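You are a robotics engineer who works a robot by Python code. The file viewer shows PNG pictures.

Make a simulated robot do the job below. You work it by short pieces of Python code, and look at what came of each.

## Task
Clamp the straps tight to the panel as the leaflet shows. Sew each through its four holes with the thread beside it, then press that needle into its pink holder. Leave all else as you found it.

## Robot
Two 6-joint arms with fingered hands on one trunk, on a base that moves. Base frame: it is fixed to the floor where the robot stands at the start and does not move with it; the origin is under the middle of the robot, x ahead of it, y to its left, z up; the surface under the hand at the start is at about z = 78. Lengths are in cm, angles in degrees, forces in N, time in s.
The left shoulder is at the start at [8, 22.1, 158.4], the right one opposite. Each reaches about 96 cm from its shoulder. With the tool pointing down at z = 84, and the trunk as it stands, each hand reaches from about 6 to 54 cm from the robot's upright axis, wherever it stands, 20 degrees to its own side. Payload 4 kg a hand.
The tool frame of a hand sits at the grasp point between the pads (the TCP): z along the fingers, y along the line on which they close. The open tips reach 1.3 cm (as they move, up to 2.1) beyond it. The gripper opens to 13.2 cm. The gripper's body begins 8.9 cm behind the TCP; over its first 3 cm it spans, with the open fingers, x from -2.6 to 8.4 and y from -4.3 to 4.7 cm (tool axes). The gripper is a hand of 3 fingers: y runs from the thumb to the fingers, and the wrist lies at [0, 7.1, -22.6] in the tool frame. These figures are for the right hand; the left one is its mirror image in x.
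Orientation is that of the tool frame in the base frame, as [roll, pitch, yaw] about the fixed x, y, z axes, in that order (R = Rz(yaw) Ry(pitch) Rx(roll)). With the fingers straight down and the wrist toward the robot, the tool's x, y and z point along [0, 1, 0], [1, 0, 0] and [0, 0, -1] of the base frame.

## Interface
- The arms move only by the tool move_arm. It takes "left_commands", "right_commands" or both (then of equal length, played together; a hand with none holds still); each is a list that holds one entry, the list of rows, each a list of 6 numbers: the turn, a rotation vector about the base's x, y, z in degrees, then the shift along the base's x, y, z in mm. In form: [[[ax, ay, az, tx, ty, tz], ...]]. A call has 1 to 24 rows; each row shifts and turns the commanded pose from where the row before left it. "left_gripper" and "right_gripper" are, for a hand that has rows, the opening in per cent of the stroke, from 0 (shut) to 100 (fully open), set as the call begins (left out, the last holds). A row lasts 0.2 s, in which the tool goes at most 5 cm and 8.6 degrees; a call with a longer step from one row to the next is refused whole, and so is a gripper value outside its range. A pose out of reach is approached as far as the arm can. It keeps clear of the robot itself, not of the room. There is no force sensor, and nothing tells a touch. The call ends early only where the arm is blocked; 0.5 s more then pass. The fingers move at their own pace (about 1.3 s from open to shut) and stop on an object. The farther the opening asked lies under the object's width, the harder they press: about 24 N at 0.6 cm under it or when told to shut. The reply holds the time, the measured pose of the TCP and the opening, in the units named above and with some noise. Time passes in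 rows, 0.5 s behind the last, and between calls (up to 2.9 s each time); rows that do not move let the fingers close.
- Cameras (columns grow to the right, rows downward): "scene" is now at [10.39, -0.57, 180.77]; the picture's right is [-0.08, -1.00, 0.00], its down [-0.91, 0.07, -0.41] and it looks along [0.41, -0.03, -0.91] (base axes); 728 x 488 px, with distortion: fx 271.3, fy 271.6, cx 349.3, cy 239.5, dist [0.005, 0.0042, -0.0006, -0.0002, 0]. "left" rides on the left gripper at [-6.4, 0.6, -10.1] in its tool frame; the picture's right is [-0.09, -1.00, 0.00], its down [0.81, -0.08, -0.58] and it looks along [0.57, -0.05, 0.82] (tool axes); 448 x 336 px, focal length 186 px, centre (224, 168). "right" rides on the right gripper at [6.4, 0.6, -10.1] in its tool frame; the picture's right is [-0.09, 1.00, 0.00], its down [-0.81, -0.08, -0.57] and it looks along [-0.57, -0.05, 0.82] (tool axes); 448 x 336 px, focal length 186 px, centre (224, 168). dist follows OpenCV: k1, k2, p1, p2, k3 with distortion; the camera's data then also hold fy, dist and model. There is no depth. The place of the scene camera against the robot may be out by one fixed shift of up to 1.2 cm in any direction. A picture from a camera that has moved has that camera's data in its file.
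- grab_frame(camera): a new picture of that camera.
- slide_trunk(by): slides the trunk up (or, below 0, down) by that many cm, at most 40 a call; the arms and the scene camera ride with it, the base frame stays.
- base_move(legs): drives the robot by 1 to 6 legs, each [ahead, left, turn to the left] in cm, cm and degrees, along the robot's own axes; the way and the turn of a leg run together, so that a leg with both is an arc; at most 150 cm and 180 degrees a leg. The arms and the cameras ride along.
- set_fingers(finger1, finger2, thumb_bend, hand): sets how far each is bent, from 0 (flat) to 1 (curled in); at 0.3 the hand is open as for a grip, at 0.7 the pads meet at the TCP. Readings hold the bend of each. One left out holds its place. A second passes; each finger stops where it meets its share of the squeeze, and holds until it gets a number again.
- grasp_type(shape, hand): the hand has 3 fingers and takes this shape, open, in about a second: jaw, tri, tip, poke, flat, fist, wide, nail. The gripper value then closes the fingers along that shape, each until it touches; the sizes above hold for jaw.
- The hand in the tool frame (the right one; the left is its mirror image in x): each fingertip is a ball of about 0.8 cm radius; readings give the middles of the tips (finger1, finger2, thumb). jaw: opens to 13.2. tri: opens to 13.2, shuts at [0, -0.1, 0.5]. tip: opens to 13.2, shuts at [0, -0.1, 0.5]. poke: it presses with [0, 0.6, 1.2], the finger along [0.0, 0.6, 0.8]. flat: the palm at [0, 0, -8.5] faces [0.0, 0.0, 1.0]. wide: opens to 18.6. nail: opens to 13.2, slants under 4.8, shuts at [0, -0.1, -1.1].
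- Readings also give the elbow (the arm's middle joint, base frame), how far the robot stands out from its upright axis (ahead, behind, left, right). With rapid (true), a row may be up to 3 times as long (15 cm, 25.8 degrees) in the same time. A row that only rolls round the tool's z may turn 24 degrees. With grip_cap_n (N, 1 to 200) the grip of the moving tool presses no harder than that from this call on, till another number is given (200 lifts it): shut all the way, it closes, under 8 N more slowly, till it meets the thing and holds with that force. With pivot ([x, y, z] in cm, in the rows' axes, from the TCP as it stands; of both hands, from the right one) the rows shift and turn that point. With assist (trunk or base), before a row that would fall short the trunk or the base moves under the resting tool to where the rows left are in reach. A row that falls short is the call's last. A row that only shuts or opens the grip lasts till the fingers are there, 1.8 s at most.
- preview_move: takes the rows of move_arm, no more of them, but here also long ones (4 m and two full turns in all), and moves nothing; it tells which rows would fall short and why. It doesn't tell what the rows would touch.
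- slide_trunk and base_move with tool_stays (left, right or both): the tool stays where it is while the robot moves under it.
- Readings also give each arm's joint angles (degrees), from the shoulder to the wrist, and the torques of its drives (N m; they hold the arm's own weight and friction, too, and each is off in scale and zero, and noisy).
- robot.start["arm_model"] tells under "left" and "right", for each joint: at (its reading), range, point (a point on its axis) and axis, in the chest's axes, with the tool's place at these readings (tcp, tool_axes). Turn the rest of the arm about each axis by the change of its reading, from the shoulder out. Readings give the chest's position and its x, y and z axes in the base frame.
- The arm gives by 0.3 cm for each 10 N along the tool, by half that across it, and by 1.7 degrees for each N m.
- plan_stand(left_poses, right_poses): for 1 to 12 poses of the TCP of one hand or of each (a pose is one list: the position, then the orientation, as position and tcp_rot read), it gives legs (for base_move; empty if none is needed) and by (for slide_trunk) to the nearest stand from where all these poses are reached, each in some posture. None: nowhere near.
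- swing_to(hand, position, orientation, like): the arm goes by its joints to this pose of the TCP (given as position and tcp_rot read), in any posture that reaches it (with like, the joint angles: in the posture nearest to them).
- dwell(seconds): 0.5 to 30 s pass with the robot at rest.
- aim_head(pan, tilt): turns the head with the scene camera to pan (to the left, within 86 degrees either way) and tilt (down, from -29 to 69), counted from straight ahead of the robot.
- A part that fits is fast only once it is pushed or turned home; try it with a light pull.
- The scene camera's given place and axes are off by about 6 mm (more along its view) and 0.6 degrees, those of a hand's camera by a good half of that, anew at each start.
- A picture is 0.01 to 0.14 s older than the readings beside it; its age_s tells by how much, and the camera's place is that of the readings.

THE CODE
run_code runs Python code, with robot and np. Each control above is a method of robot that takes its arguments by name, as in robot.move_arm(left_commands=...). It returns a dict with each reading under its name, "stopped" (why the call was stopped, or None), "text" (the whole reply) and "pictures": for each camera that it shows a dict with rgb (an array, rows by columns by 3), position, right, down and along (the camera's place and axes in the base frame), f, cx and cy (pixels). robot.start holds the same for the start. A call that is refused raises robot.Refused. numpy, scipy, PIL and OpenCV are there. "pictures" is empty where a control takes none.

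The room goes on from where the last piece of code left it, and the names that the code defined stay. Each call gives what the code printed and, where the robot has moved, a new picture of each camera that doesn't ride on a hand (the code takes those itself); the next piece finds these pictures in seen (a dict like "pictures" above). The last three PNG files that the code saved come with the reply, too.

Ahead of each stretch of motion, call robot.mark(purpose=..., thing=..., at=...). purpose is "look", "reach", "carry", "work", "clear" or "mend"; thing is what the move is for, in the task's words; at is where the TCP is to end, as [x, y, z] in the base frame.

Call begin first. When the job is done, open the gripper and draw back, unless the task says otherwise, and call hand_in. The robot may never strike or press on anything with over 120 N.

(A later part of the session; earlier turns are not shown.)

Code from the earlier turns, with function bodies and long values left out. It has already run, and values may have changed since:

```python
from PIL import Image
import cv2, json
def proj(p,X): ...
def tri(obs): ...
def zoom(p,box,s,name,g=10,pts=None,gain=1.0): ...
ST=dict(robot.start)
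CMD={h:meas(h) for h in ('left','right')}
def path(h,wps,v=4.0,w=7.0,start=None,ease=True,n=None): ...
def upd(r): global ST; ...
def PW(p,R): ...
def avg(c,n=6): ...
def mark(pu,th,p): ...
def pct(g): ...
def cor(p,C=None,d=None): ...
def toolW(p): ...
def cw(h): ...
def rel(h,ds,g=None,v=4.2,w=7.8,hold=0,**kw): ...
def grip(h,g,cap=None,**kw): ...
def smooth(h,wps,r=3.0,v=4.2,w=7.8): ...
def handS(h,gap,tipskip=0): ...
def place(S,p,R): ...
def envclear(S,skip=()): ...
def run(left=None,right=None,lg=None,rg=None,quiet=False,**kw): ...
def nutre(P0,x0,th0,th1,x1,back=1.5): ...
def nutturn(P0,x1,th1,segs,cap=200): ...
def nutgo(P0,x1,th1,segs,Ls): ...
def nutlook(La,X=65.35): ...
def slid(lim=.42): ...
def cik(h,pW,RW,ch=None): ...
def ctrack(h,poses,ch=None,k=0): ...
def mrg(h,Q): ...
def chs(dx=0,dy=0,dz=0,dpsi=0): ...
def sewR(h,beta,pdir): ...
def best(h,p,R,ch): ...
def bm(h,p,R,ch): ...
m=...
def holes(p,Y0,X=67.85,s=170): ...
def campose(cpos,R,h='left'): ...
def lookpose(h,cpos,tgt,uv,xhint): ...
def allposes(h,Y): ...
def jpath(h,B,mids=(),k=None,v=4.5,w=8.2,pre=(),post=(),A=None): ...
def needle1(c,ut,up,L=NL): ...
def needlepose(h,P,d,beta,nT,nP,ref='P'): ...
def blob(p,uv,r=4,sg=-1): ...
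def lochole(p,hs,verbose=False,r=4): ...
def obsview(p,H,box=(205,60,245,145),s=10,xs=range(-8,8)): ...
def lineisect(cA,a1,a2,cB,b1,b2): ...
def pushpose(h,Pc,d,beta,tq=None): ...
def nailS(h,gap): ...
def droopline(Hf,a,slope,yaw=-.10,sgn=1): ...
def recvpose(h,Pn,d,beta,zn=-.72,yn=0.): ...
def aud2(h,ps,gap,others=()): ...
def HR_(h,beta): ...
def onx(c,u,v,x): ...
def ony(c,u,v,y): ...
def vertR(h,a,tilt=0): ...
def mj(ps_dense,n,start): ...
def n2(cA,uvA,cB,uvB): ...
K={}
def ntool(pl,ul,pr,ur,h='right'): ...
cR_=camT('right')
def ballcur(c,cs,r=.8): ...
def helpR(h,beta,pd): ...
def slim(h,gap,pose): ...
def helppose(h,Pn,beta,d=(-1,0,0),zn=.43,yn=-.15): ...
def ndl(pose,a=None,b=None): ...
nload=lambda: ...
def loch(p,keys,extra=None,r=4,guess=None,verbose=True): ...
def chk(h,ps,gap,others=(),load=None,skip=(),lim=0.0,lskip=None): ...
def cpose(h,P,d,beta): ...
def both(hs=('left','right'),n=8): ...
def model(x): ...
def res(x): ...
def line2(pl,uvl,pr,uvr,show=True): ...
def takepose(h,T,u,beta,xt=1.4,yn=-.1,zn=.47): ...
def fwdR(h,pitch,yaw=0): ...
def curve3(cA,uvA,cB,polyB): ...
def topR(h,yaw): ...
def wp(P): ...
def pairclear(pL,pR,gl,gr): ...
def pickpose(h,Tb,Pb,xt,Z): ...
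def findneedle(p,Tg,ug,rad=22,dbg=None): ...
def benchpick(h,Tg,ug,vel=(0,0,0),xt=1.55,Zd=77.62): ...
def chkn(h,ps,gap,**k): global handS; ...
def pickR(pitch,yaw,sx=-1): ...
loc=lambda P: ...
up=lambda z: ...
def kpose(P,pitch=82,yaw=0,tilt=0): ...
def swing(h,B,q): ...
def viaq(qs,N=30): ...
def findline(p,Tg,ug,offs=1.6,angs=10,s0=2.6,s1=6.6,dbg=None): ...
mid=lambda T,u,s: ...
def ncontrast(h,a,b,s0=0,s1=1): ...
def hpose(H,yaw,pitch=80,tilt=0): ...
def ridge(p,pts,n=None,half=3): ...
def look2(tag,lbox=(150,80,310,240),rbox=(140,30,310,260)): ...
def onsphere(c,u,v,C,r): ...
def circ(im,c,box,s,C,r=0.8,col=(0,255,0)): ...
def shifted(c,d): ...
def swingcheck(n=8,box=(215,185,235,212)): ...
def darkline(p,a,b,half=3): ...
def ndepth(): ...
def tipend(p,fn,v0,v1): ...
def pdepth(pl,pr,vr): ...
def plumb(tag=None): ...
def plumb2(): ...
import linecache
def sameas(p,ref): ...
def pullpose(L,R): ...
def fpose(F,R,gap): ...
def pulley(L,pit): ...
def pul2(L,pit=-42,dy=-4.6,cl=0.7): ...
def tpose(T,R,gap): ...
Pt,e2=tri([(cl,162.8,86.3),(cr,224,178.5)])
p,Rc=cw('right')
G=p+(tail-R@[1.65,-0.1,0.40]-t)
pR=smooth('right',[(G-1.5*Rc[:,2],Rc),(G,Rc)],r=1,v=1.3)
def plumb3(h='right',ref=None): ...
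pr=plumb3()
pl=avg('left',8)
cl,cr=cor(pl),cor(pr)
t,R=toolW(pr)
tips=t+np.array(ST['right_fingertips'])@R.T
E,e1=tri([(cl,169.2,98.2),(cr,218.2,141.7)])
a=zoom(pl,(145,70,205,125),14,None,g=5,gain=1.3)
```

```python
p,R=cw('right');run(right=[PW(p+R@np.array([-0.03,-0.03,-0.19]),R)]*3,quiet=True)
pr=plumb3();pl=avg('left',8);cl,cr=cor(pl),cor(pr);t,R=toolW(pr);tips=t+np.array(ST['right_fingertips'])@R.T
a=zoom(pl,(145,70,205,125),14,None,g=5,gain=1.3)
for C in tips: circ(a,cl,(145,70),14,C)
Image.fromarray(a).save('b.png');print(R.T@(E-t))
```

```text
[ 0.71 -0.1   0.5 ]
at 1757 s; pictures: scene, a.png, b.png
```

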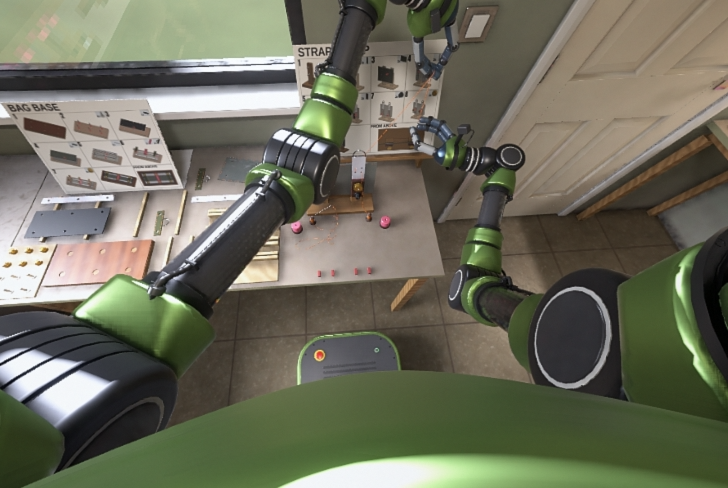

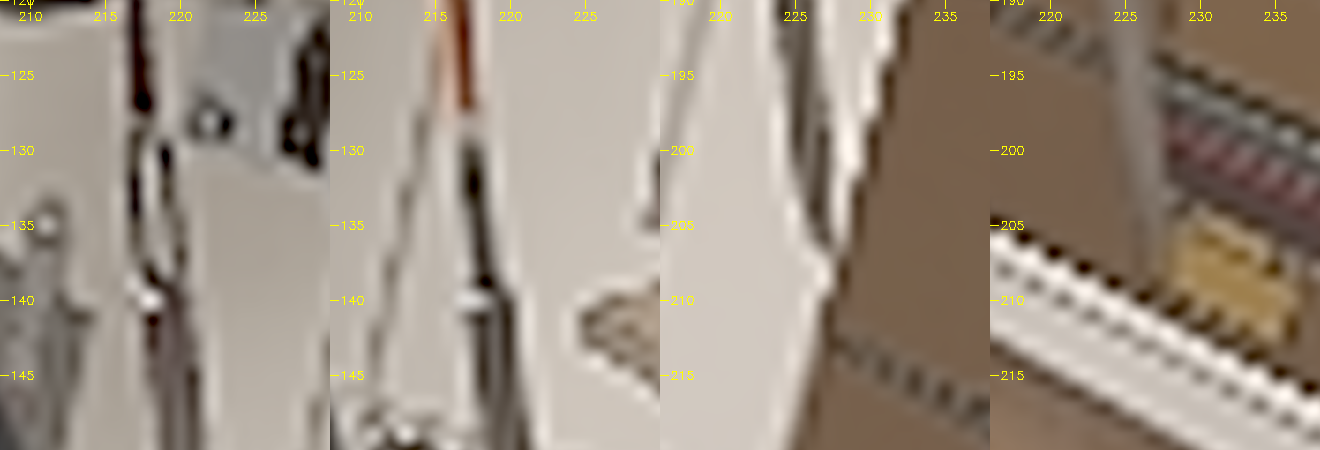

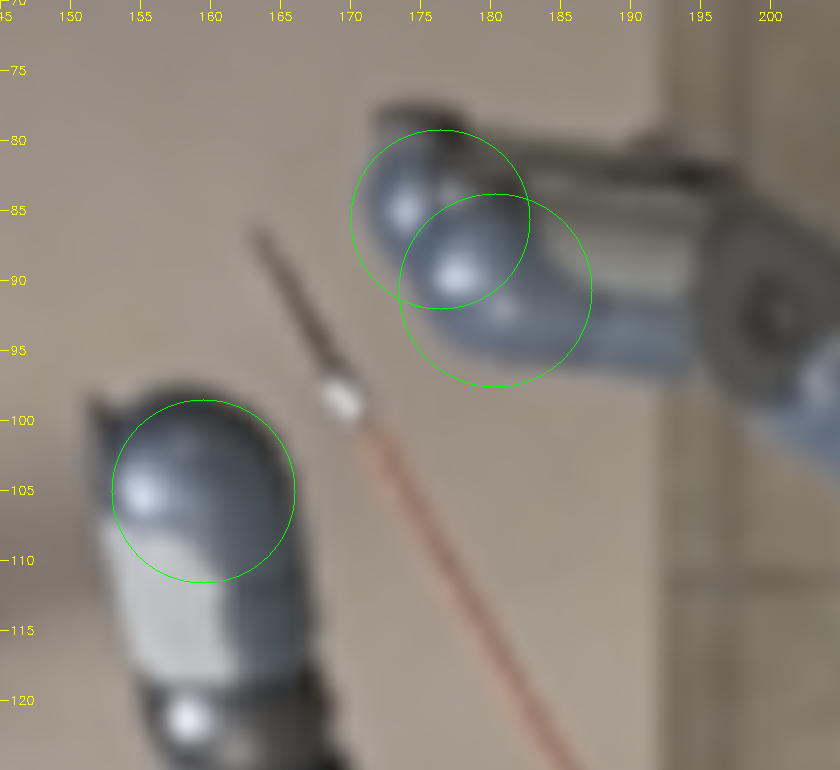

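```python
grip('right',0,cap=15)
run(right=[CMD['right']]*3,quiet=True);print(ST['right_fingertips'])
pl,pr=both(n=10);K['held_b2']=(pl,pr)
a=zoom(pr,(205,118,245,218),8,None,g=5,gain=1.5);b=zoom(pl,(145,70,195,120),16,None,g=5,gain=1.3);c_=zoom(pr,(220,190,240,215),32,None,g=5,gain=1.5)
h=min(len(a),len(b),len(c_));Image.fromarray(np.hstack([a[:h],b[:h],c_[:h]])).save('a.png')
```

```text
t 1760.7 gap 0.0 [[1.25, 0.33, 0.38], [-1.23, 0.3, 0.47], [0.01, -0.29, 0.15]] [0.72, 0.72, 0.72]
[[1.15, 0.19, 0.43], [-1.23, 0.3, 0.47], [0.01, -0.29, 0.15]]
at 1762 s; pictures: scene, a.png
```

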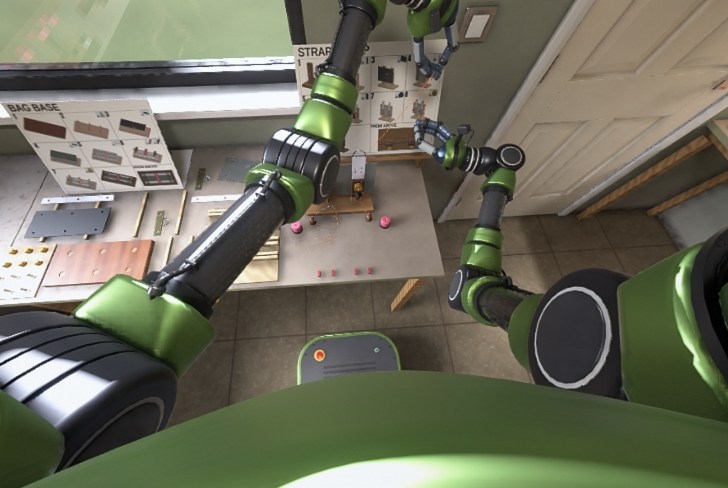

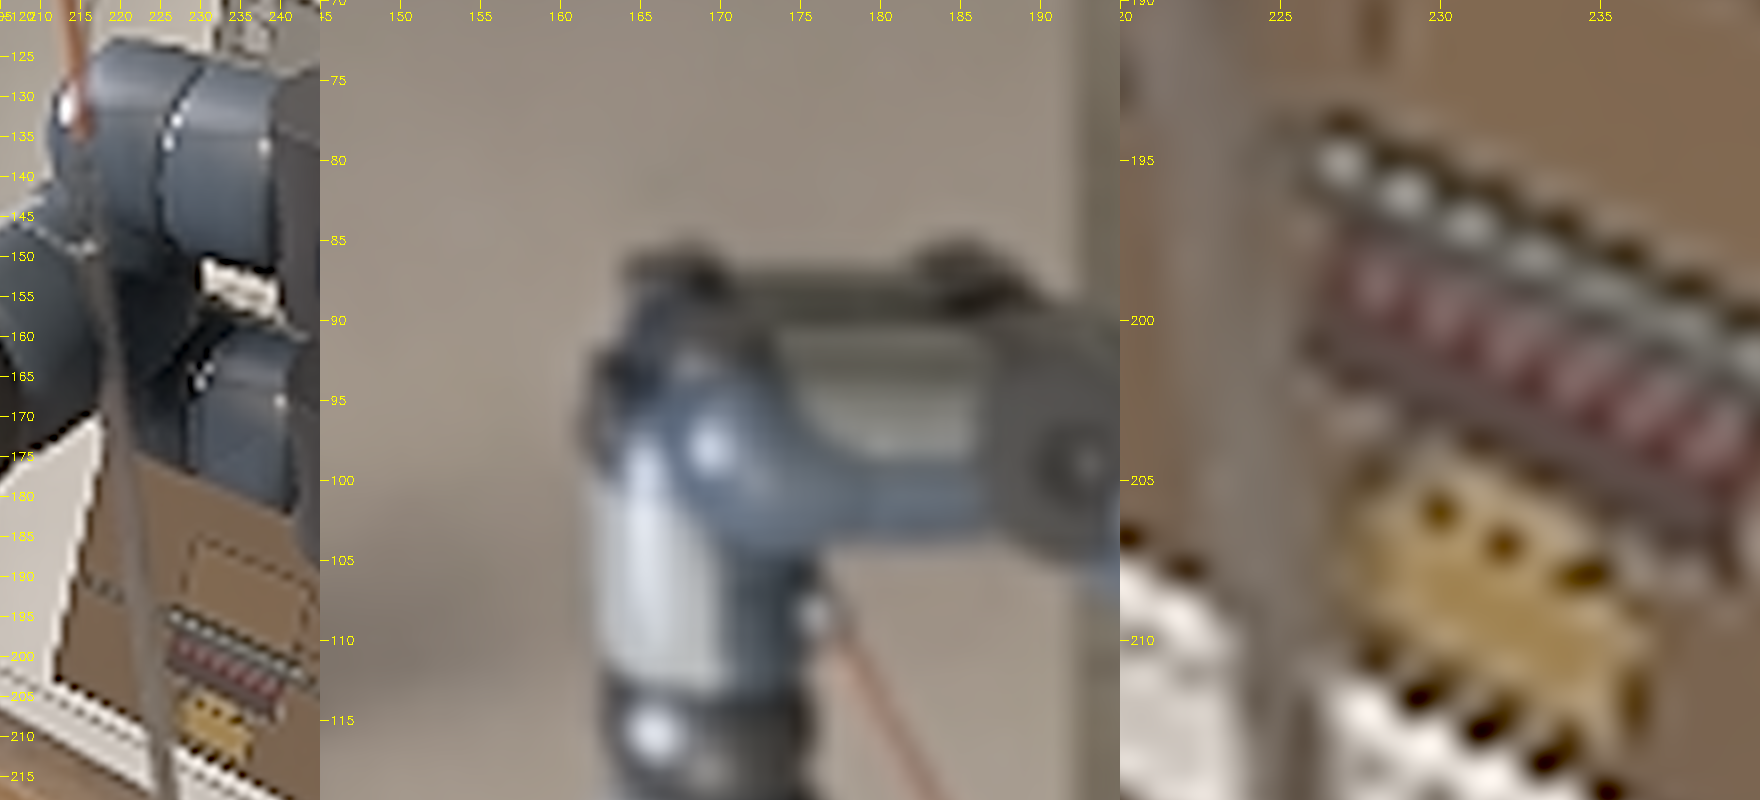

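```python
mark('mend','right needle (tail): grip again',cw('right')[0])
grip('right',1.7,cap=15)
p,R=cw('right');run(right=[PW(p+R@np.array([0.0,0.0,-0.09]),R)]*4,quiet=True);upd(robot.dwell(seconds=3))
pr=plumb3();pl=avg('left',8);cl,cr=cor(pl),cor(pr);t,R=toolW(pr);tips=t+np.array(ST['right_fingertips'])@R.T
a=zoom(pl,(145,70,205,125),14,None,g=5,gain=1.3)
for C in tips: circ(a,cl,(145,70),14,C)
Image.fromarray(a).save('b.png');print(R.T@(E-t))
```

```text
t 1762.8 gap 1.73 [[1.19, 1.66, 0.47], [-1.14, 1.53, 0.49], [0.05, -1.7, 0.38]] [0.65, 0.65, 0.65]
[ 0.7  -0.15  0.57]
at 1767 s; pictures: scene, a.png, b.png
```

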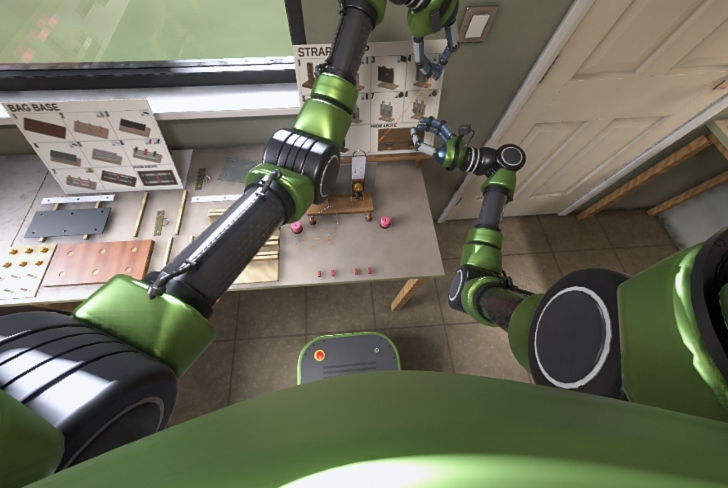

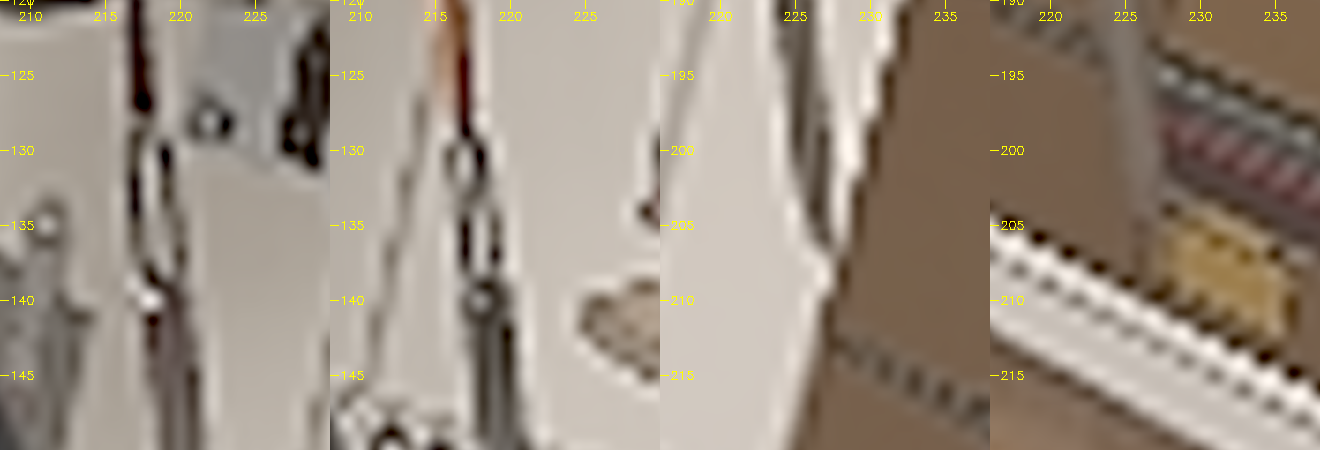

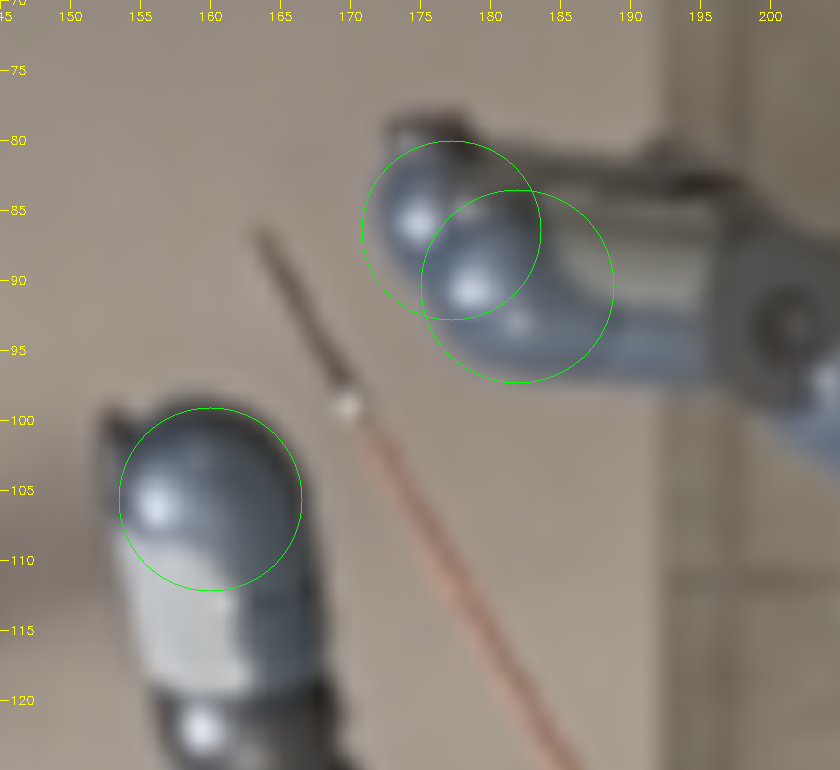

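```python
K['m_pre']=(pl,pr)
grip('right',0,cap=15)
run(right=[CMD['right']]*3,quiet=True);print(ST['right_fingertips'])
pl,pr=both(n=10);K['held_b2']=(pl,pr)
a=zoom(pr,(205,118,245,218),8,None,g=5,gain=1.5);b=zoom(pl,(145,70,195,120),16,None,g=5,gain=1.3);c_=zoom(pr,(220,190,240,215),32,None,g=5,gain=1.5)
h=min(len(a),len(b),len(c_));Image.fromarray(np.hstack([a[:h],b[:h],c_[:h]])).save('a.png')
```

```text
t 1771.6 gap 0.0 [[1.18, 0.2, 0.41], [-1.21, 0.28, 0.32], [-0.1, -0.48, 0.12]] [0.73, 0.73, 0.73]
[[1.18, 0.2, 0.41], [-1.21, 0.28, 0.32], [0.01, -0.34, 0.13]]
at 1773 s; pictures: scene, a.png
```

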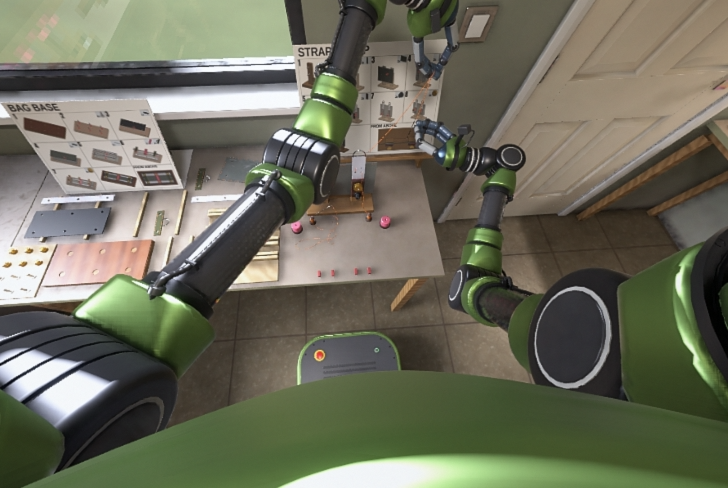

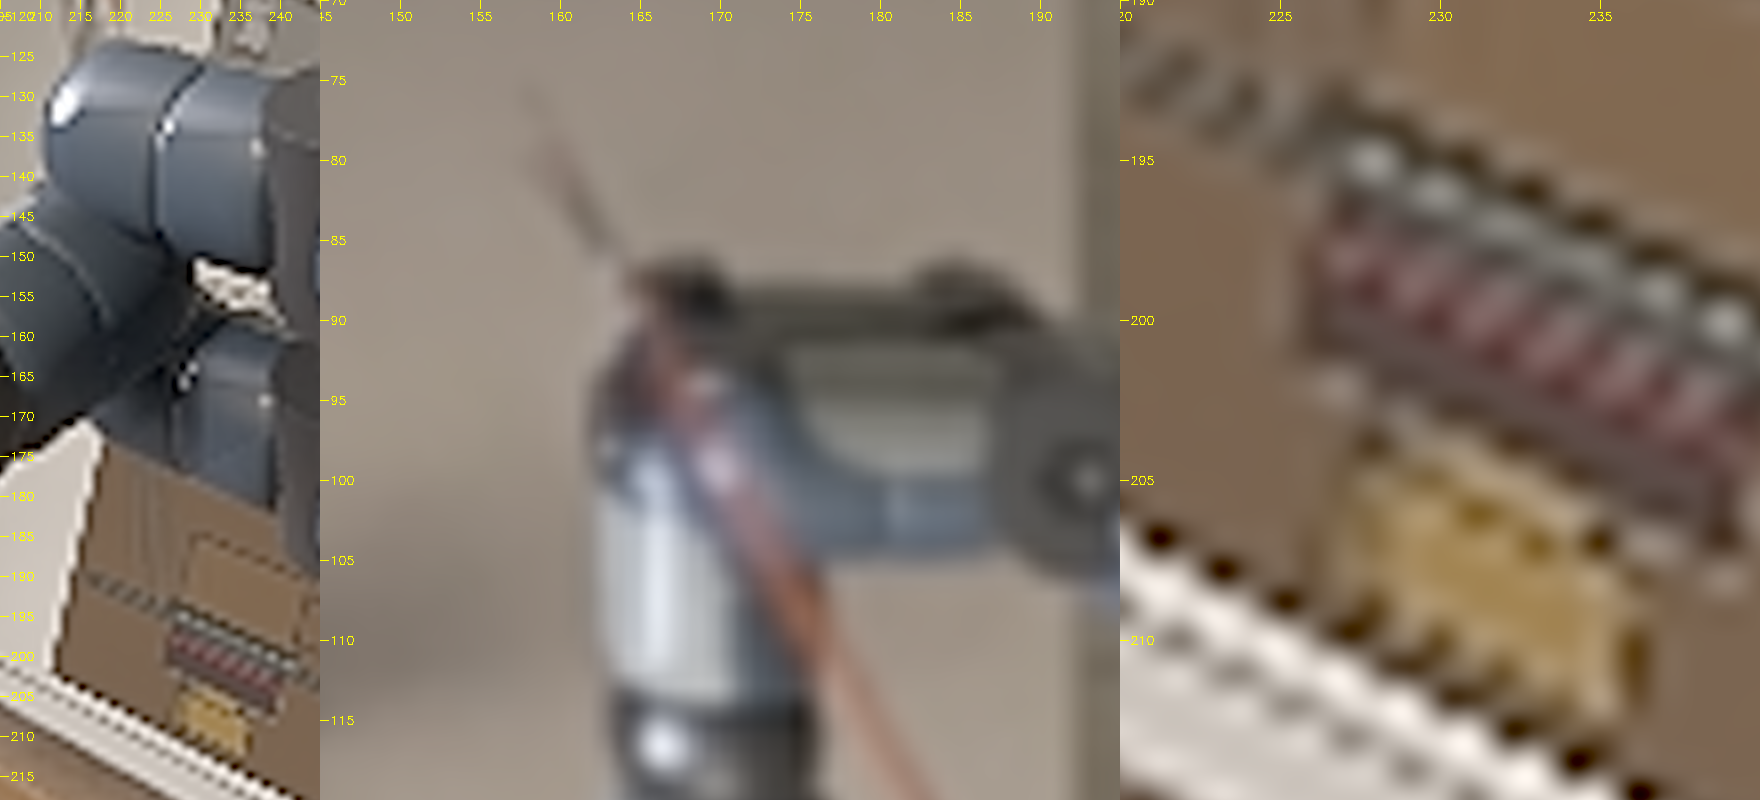

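```python
allsrc={int(k[4:]):''.join(linecache.cache[k][2]) for k in linecache.cache if k.startswith('code') and k[4:].isdigit()}
import re
for n in sorted(allsrc):
    if 282<=n<=345 or 401<=n<=428 or 461<=n<=470:
        for l in allsrc[n].split('\n'):
            if re.search(r"nT\s*[,=]\s*(nP)?\s*=?\s*np|nP\s*=\s*np|nT,nP=",l) or "mark(" in l: print(n,l[:170])
```

```text
282 mark('mend','right needle',(tl[0],tl[1]+1.6,80.5))
284 mark('mend','right needle',T3)
285 mark('carry','right needle',cw('right')[0]+[0,0,2.4])
286 nT,nP=needle1(cRt,(213.3,129.5),(224.5,211.7));print(nT,nP)
287 mark('carry','right needle',B[0])
290 nT,nP=np.array([2.0,-.25,-.45]),np.array([-5.3,-.26,-.44])
290 mark('work','right needle',cw('right')[0]+d)
292 mark('work','right needle',cw('right')[0]+dN*1.7)
294 mark('work','right needle',cw('right')[0]+dN*.4)
295 mark('work','right needle',cw('right')[0]+dN*1.25)
296 mark('work','right needle',cw('right')[0]+[-.2,0,0])
300 mark('work','right needle',Bp[0])
301 mark('work','right needle',cw('right')[0]+uN*gap+d1)
303 mark('work','right needle',den[-1][0])
305 mark('reach','right needle',Bh[0])
312 mark('mend','right needle',LH[0])
317 mark('mend','right thread',PP)
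323 mark('mend','right needle',PL2)
326 mark('mend','right needle',G)
401 mark('reach','right needle',Tb-1.5*ub)
407     mark('reach',h+' needle',[G[0][0],G[0][1],Zd])
408 nT,nP=needle1(cR_,(214.6,132),(224.7,214),L=7.22);print(nT,nP)
410 mark('carry','right needle',Cpre[0])
417 nP=np.array([-5.35,-0.31,-0.57]);nT=np.array([1.86,-0.13,-0.44])
417 mark('work','right needle through hole a',C2[0])
421 mark('reach','right needle point behind hole a',H1[0])
423 mark('reach','right needle point behind hole a',H2[0])
424 mark('work','pull right needle through hole a',cL[0]+[3.9,0,0])
461 mark('mend','left needle, as a pick for the caught loop',(46.4,-8.6,77.6))
463 mark('reach','left needle, as a pick for the caught loop',G0)
469 mark('mend','right thread loop caught under the cap',Kp[0])
at 1773 s; pictures: none, as the robot has not moved
```

```python
mark('mend','right needle (tail): grip again',cw('right')[0])
p,R=cw('right');G=(p+R@np.array([-0.15,0.03,1.08]),R)
print(envclear(place(handS('right',13.2),p,R)))
upd(robot.grasp_type(shape='nail',hand='right'))
run(right=[PW(p,R)]*4+path('right',[PW(*G)],n=3)+[PW(*G)]*2,rg=pct(1.8),grip_cap_n=15,quiet=True);upd(robot.dwell(seconds=2))
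pl,pr=both(n=8);K['n1']=(pl,pr);print(ST['right_fingertips'])
Image.fromarray(np.hstack([zoom(pr,(185,110,265,225),7,None,g=10,gain=1.4),zoom(pl,(140,65,205,122.5),14,None,g=5,gain=1.3)])).save('a.png')
```

```text
(np.float64(7.612742580699419), 'leaf')
[[1.13, 1.69, -1.15], [-1.17, 1.66, -1.12], [-0.04, -1.85, -1.25]]
at 1780 s; pictures: scene, a.png
```

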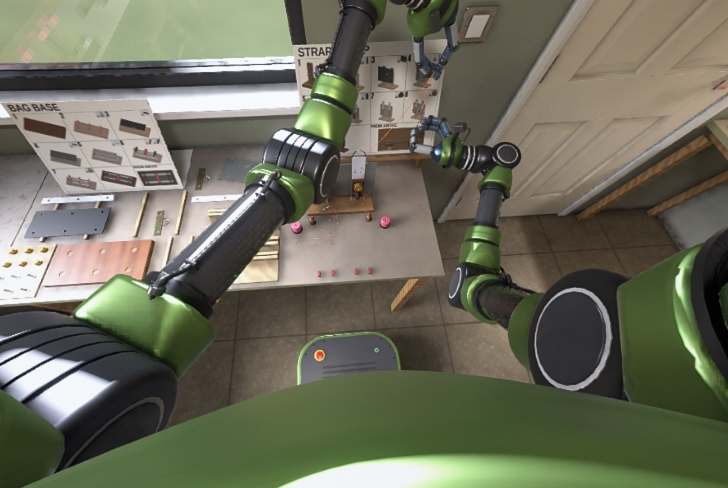

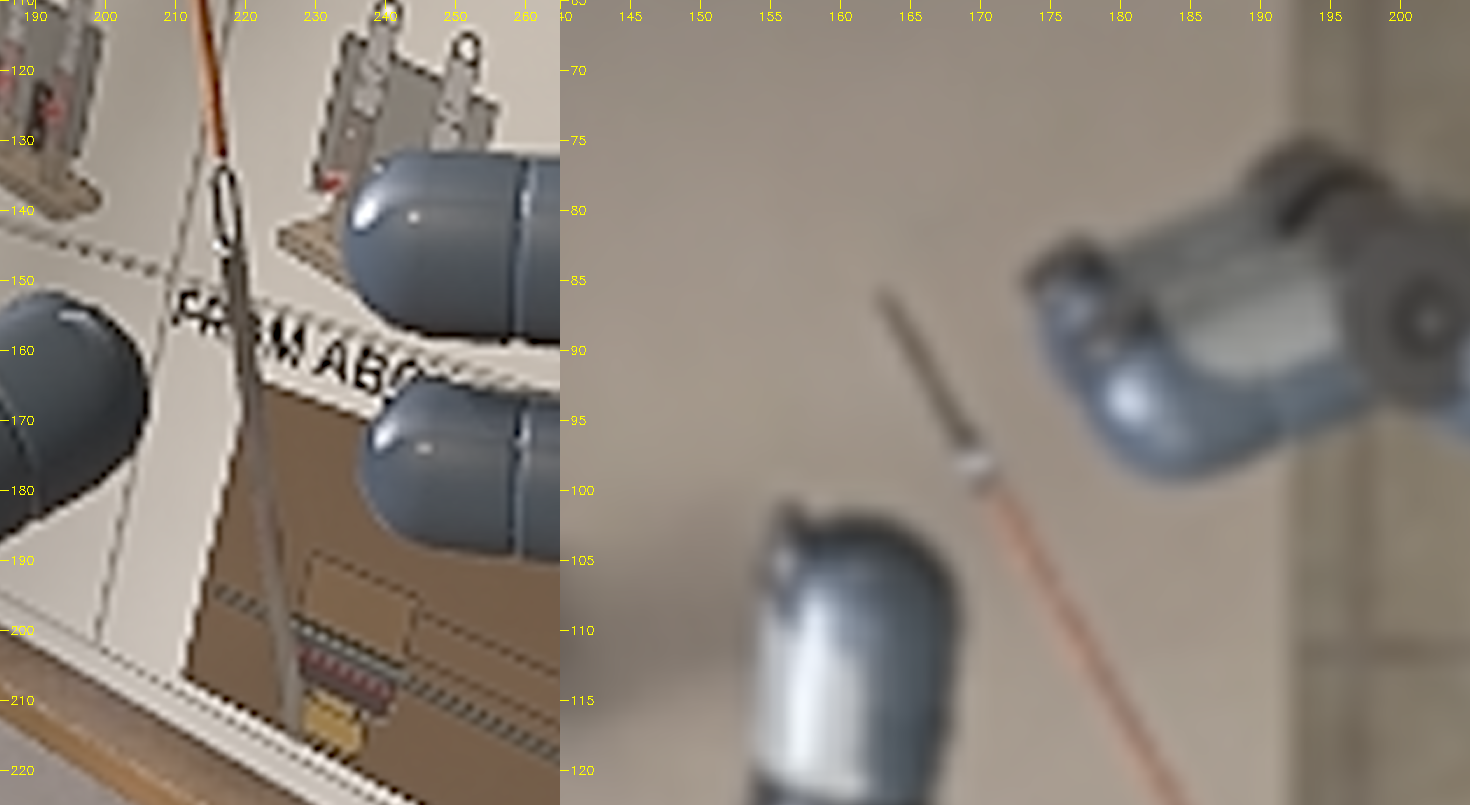

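```python
grip('right',0,cap=5)
run(right=[CMD['right']]*3,quiet=True);print(ST['right_fingertips'])
pl,pr=both(n=10);K['n2']=(pl,pr)
Image.fromarray(np.hstack([zoom(pr,(185,110,265,225),7,None,g=10,gain=1.4),zoom(pl,(140,65,205,122.5),14,None,g=5,gain=1.3)])).save('a.png')
```

```text
t 1784.1 gap 0.03 [[1.23, 0.44, -1.08], [-1.23, 0.44, -1.19], [0.01, -0.58, -1.28]] [0.76, 0.76, 0.6]
[[1.22, 0.33, -1.18], [-1.23, 0.44, -1.19], [0.01, -0.58, -1.28]]
at 1785 s; pictures: scene, a.png
```

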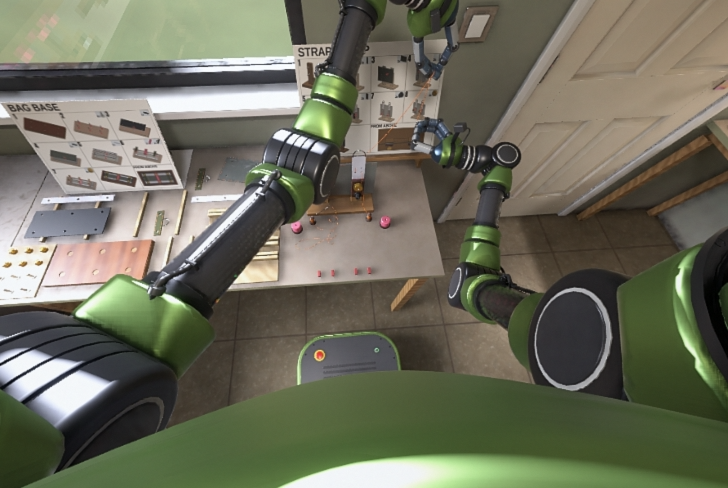

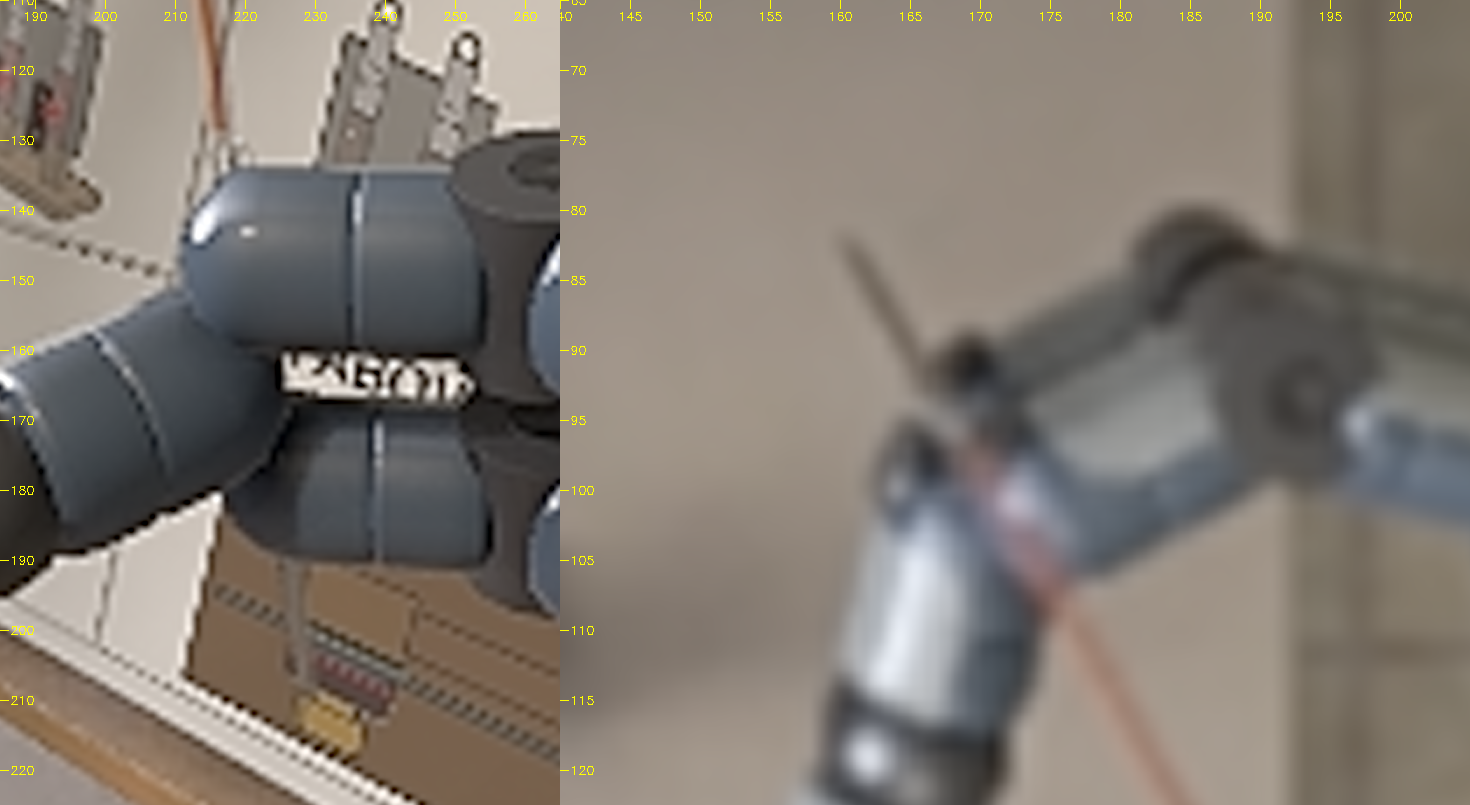

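```python
rel('right',[[0,0,1.0]],v=0.5,quiet=True)
pl,pr=both(n=8);K['n3']=(pl,pr);print(ST['right_fingertips'])
Image.fromarray(np.hstack([zoom(pr,(185,110,265,225),7,None,g=10,gain=1.4),zoom(pl,(140,65,205,122.5),14,None,g=5,gain=1.3)])).save('a.png')
```

```text
[[1.22, 0.33, -1.18], [-1.23, 0.44, -1.19], [0.01, -0.58, -1.28]]
at 1789 s; pictures: scene, a.png
```

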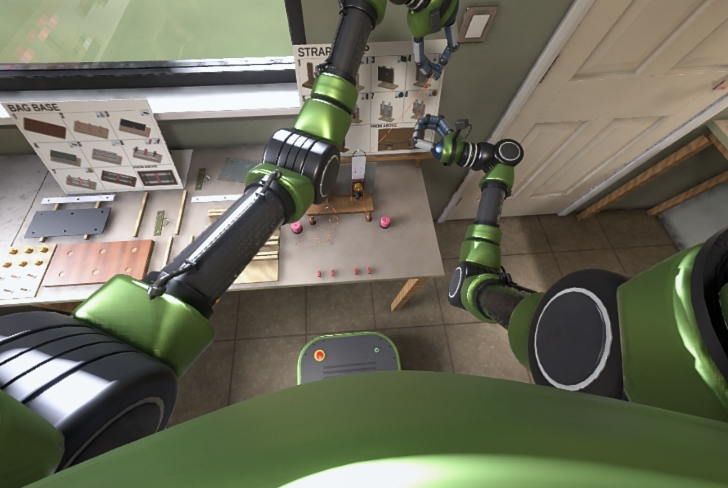

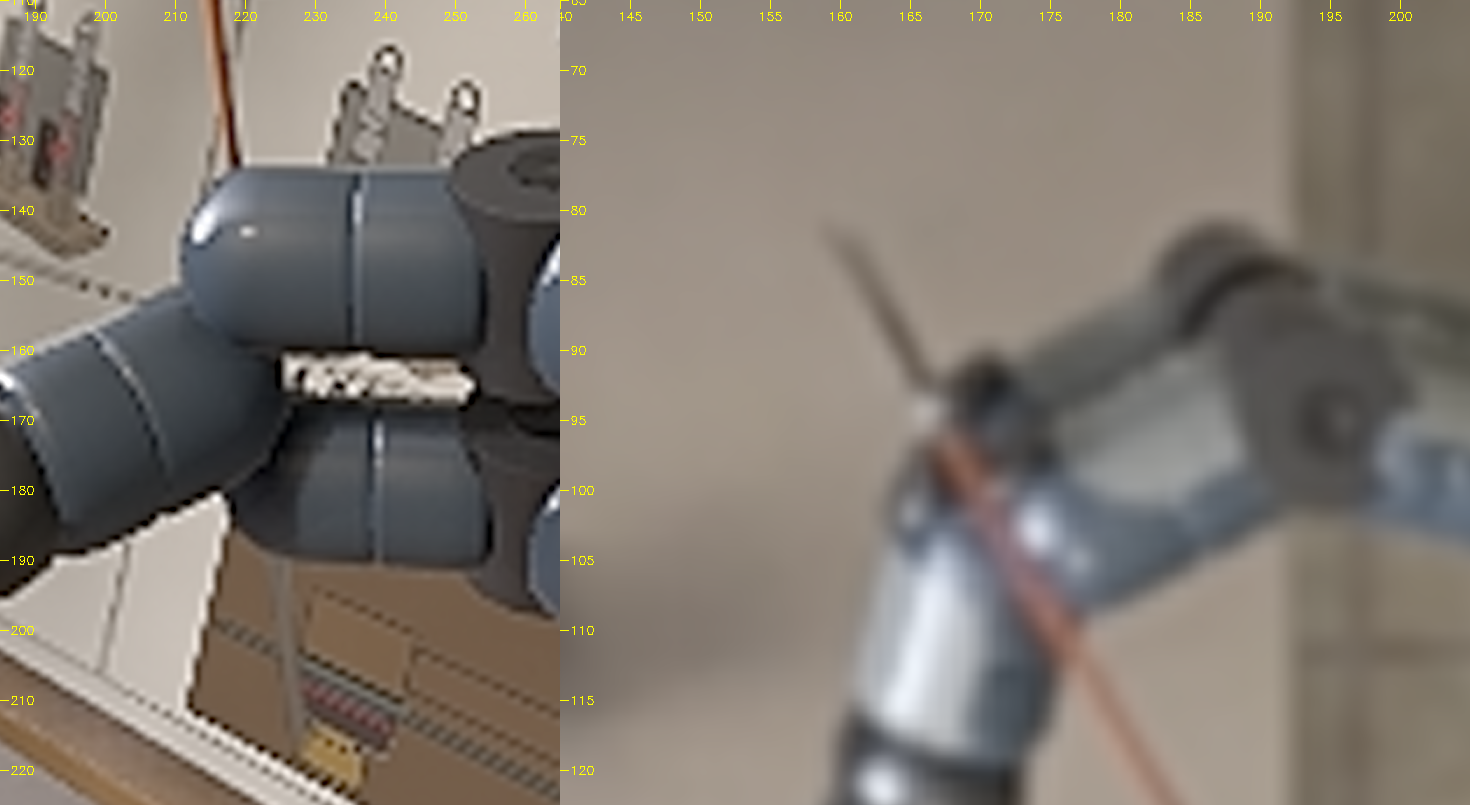

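```python
p,R=cw('right');G=(p+[0,0,-1.0]+R@np.array([0,0.0,0.42]),R)
run(right=[PW(p,R)]*2+path('right',[PW(*G)],n=3)+[PW(*G)]*2,rg=pct(1.8),grip_cap_n=15,quiet=True);upd(robot.dwell(seconds=3))
pl0,pr0=both(n=6)
grip('right',0,cap=5)
run(right=[CMD['right']]*3,quiet=True);print(ST['right_fingertips'])
pl,pr=both(n=8);K['n4']=(pl0,pr0,pl,pr)
Image.fromarray(np.hstack([zoom(pr0,(195,110,255,225),5.5,None,g=10,gain=1.4),zoom(pl0,(150,72,195,117),14,None,g=5,gain=1.3),zoom(pr,(195,110,255,225),5.5,None,g=10,gain=1.4),zoom(pl,(150,72,195,117),14,None,g=5,gain=1.3)][i][:630] for i in range(4)) if 0 else np.hstack([x[:630] for x in [zoom(pr0,(195,110,255,225),5.5,None,g=10,gain=1.4),zoom(pl0,(152,72,190,117),14,None,g=5,gain=1.3),zoom(pr,(195,110,255,225),5.5,None,g=10,gain=1.4),zoom(pl,(152,72,190,117),14,None,g=5,gain=1.3)]])).save('a.png')
```

```text
t 1798.7 gap 0.0 [[1.19, 0.52, -1.24], [-1.19, 0.53, -1.17], [0.04, -0.48, -1.36]] [0.76, 0.76, 0.61]
[[1.24, 0.41, -1.17], [-1.2, 0.33, -1.25], [-0.02, -0.5, -1.26]]
at 1800 s; pictures: scene, a.png
```

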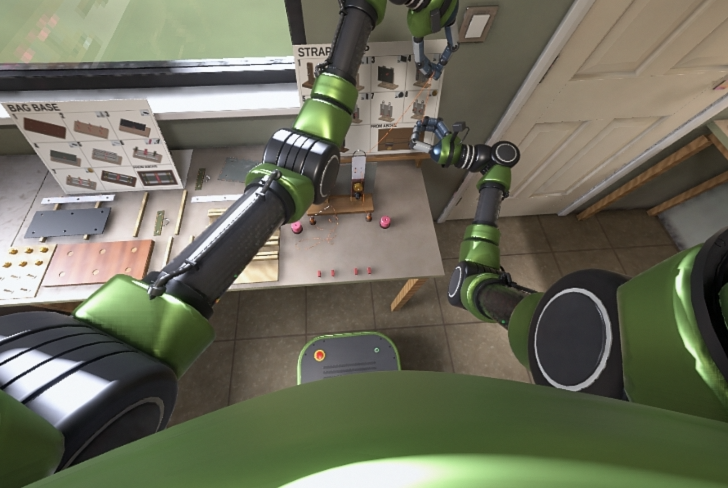

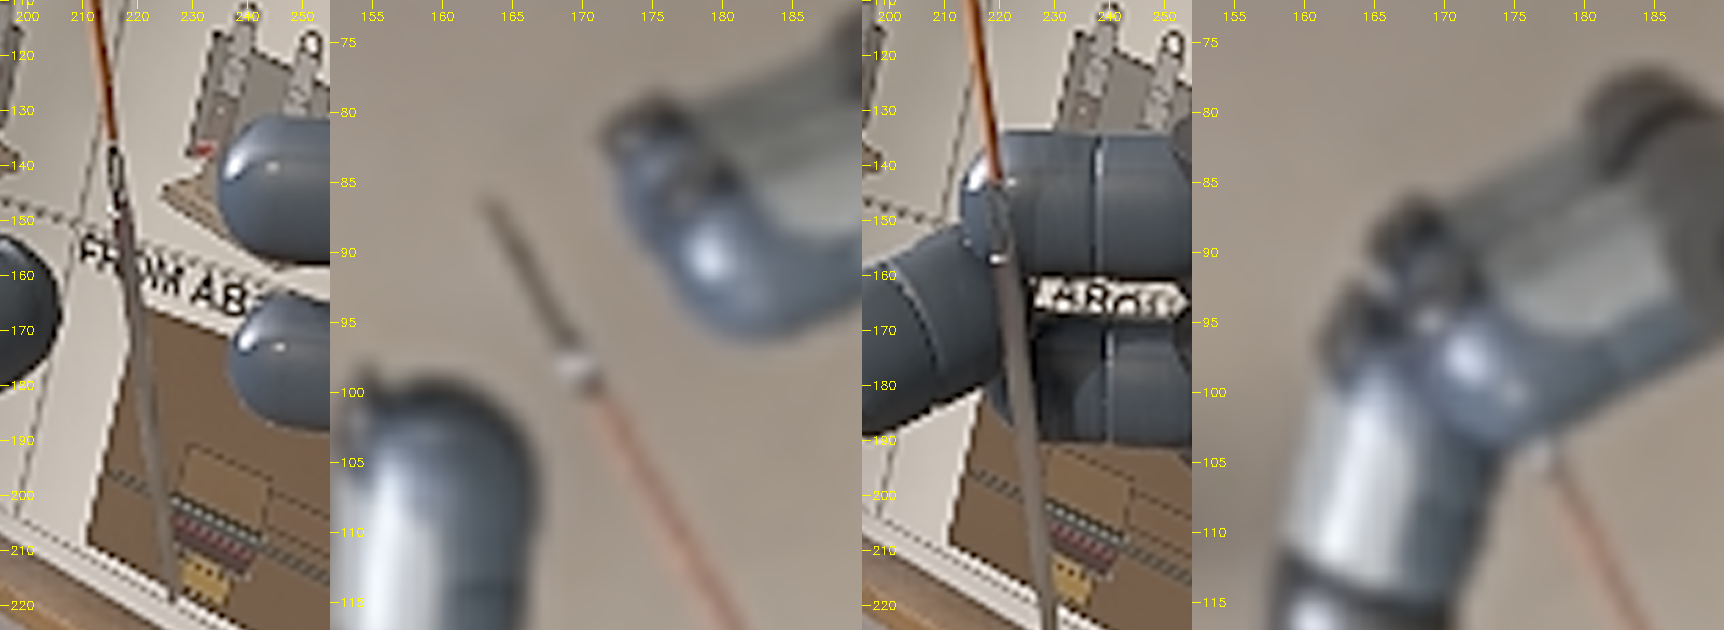

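```python
p,R=cw('right');G=(p+R@np.array([0.15,-0.03,-1.50+0.045]),R)
upd(robot.grasp_type(shape='jaw',hand='right'))
run(right=path('right',[PW(*G)],n=3)+[PW(*G)]*4,rg=pct(1.7),grip_cap_n=15,quiet=True);upd(robot.dwell(seconds=2.5))
def shift_of(ref,p,box,s=6):
    """sub-pixel shift of a patch from ref to p"""
    x0,y0,x1,y1=box;m=4
    A=zoom(ref,box,s,None,g=0).astype(np.float32);B=zoom(p,(x0-m,y0-m,x1+m,y1+m),s,None,g=0).astype(np.float32)
    r=cv2.matchTemplate(B,A,cv2.TM_CCOEFF_NORMED);j,i=np.unravel_index(r.argmax(),r.shape)
    def sub(a,b,c): return 0.5*(a-c)/(a-2*b+c)
    di=sub(*r[j,i-1:i+2]) if 0<i<r.shape[1]-1 else 0;dj=sub(*r[j-1:j+2,i]) if 0<j<r.shape[0]-1 else 0
    return np.array([(i+di)/s-m,(j+dj)/s-m]),r.max()
def depthoff(pl):
    ref=K['m_pre'][0];a=shift_of(ref,pl,(151,96,167,112));b=shift_of(ref,pl,(173,76,192,96));n_=shift_of(ref,pl,(160,84,170,95));e=shift_of(ref,pl,(167,96,174,104))
    nn=np.array([.615,.787]);hand=(a[0]+b[0])/2;print(a,b,n_,e);return float((hand-(n_[0]+e[0])/2)@nn*0.125)
pr=plumb3(ref=K['m_pre'][1]);pl=avg('left',10);print('z rel. to the tip-side try',depthoff(pl))
```

```text
(array([-1.28, -0.37]), np.float32(0.9953853)) (array([-1.12, -0.81]), np.float32(0.98212135)) (array([ 0.02, -0.02]), np.float32(0.9863056)) (array([1.11, 2.25]), np.float32(0.7617247))
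z rel. to the tip-side try -0.30352207663523345
at 1809 s; pictures: scene, a.png
```

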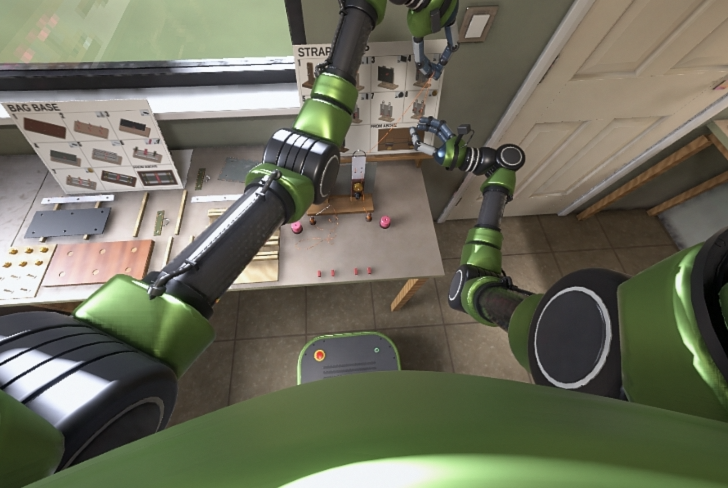

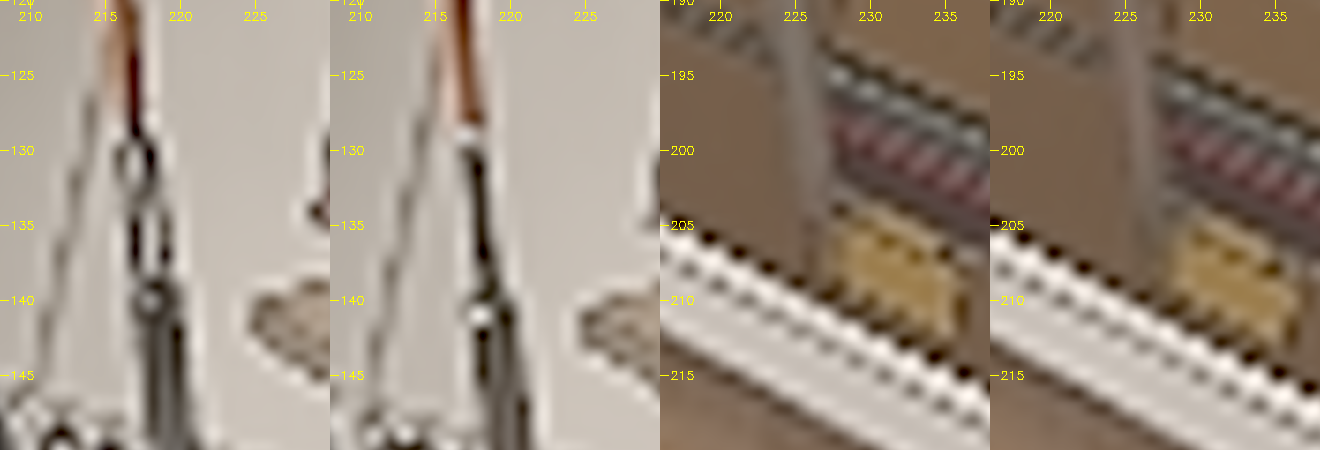

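```python
def depthoff(pl):
    ref=K['m_pre'][0];a=shift_of(ref,pl,(151,96,167,112));b=shift_of(ref,pl,(173,76,192,96));n_=shift_of(ref,pl,(159,82,169,94))
    nn=np.array([.615,.787]);hand=(a[0]+b[0])/2;print(a[0].round(2),b[0].round(2),n_[0].round(2));return float((hand-n_[0])@nn*0.125)
for it in range(3):
    dz=depthoff(pl);print('dz',round(dz,3))
    if abs(dz+0.045)<0.02: break
    p,R=cw('right');run(right=[PW(p+R@np.array([0,0,dz+0.045]),R)]*2,quiet=True);pl=avg('left',12)
else: dz=depthoff(pl);print('dz',dz)
if abs(dz+0.045)<0.028:
    pr0=avg('right',10);K['o_pre']=(pl,pr0)
    grip('right',0,cap=15);run(right=[CMD['right']]*3,quiet=True);print(ST['right_fingertips'])
    pl,pr=both(n=8);K['held_b2']=(pl,pr)
    Image.fromarray(np.hstack([x[:700] for x in [zoom(pr0,(200,115,250,218),7,None,g=10,gain=1.5),zoom(pr,(200,115,250,218),7,None,g=10,gain=1.5),zoom(pl,(150,70,190,115),16,None,g=5,gain=1.3)]])).save('a.png')
```

```text
[-1.28 -0.37] [-1.12 -0.81] [ 0.01 -0.  ]
dz -0.151
[-0.45  0.16] [-0.23 -0.11] [-0.2  -0.26]
dz 0.017
[-1.23 -0.17] [-1.04 -0.57] [-0.01  0.  ]
dz -0.123
[-0.21  0.27] [-0.06 -0.06] [-0.2  -0.26]
dz 0.04055469332852713
at 1814 s; pictures: scene
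```

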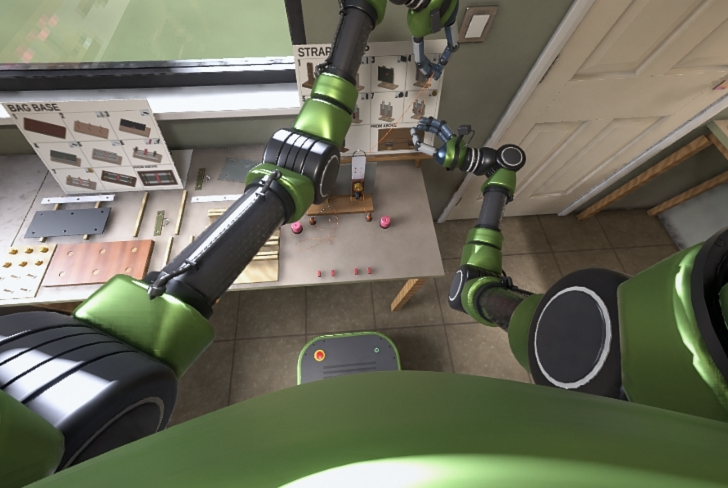

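```python
p,R=cw('right');run(right=[PW(p+R@np.array([0,0,0.025]),R)]*2,quiet=True);pl=avg('left',14);dz=depthoff(pl);print(dz)
def closetake():
    global pl,pr
    pr0=avg('right',10);K['o_pre']=(pl,pr0)
    grip('right',0,cap=15);run(right=[CMD['right']]*3,quiet=True);print(ST['right_fingertips'])
    pl,pr=both(n=8);K['held_b2']=(pl,pr)
    Image.fromarray(np.hstack([x[:700] for x in [zoom(pr0,(200,115,250,218),7,None,g=10,gain=1.5),zoom(pr,(200,115,250,218),7,None,g=10,gain=1.5),zoom(pl,(150,70,190,115),16,None,g=5,gain=1.3)]])).save('a.png')
if abs(dz+0.05)<0.035: closetake()
```

```text
[-0.2  0.3] [-0.04 -0.06] [-0.02  0.  ]
0.0040293211251021645
at 1818 s; pictures: scene
```

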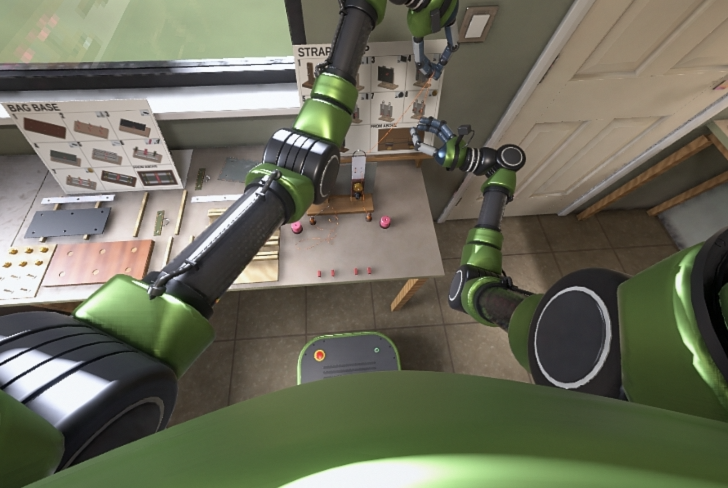

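```python
p,R=cw('right');run(right=[PW(p+R@np.array([0,0,0.025]),R)]*2,quiet=True);pl=avg('left',14);dz=depthoff(pl);print(dz)
if abs(dz+0.055)<0.04: closetake()
```

```text
[-1.02  0.01] [-0.86 -0.32] [ 0. -0.]
-0.08766208828057279
t 1822.8 gap 0.03 [[1.18, 0.22, 0.36], [-1.23, 0.26, 0.38], [0.0, -0.36, 0.15]] [0.73, 0.72, 0.74]
[[1.19, -0.13, 0.19], [-1.17, 0.23, 0.42], [0.01, -0.2, 0.13]]
at 1824 s; pictures: scene, a.png
```

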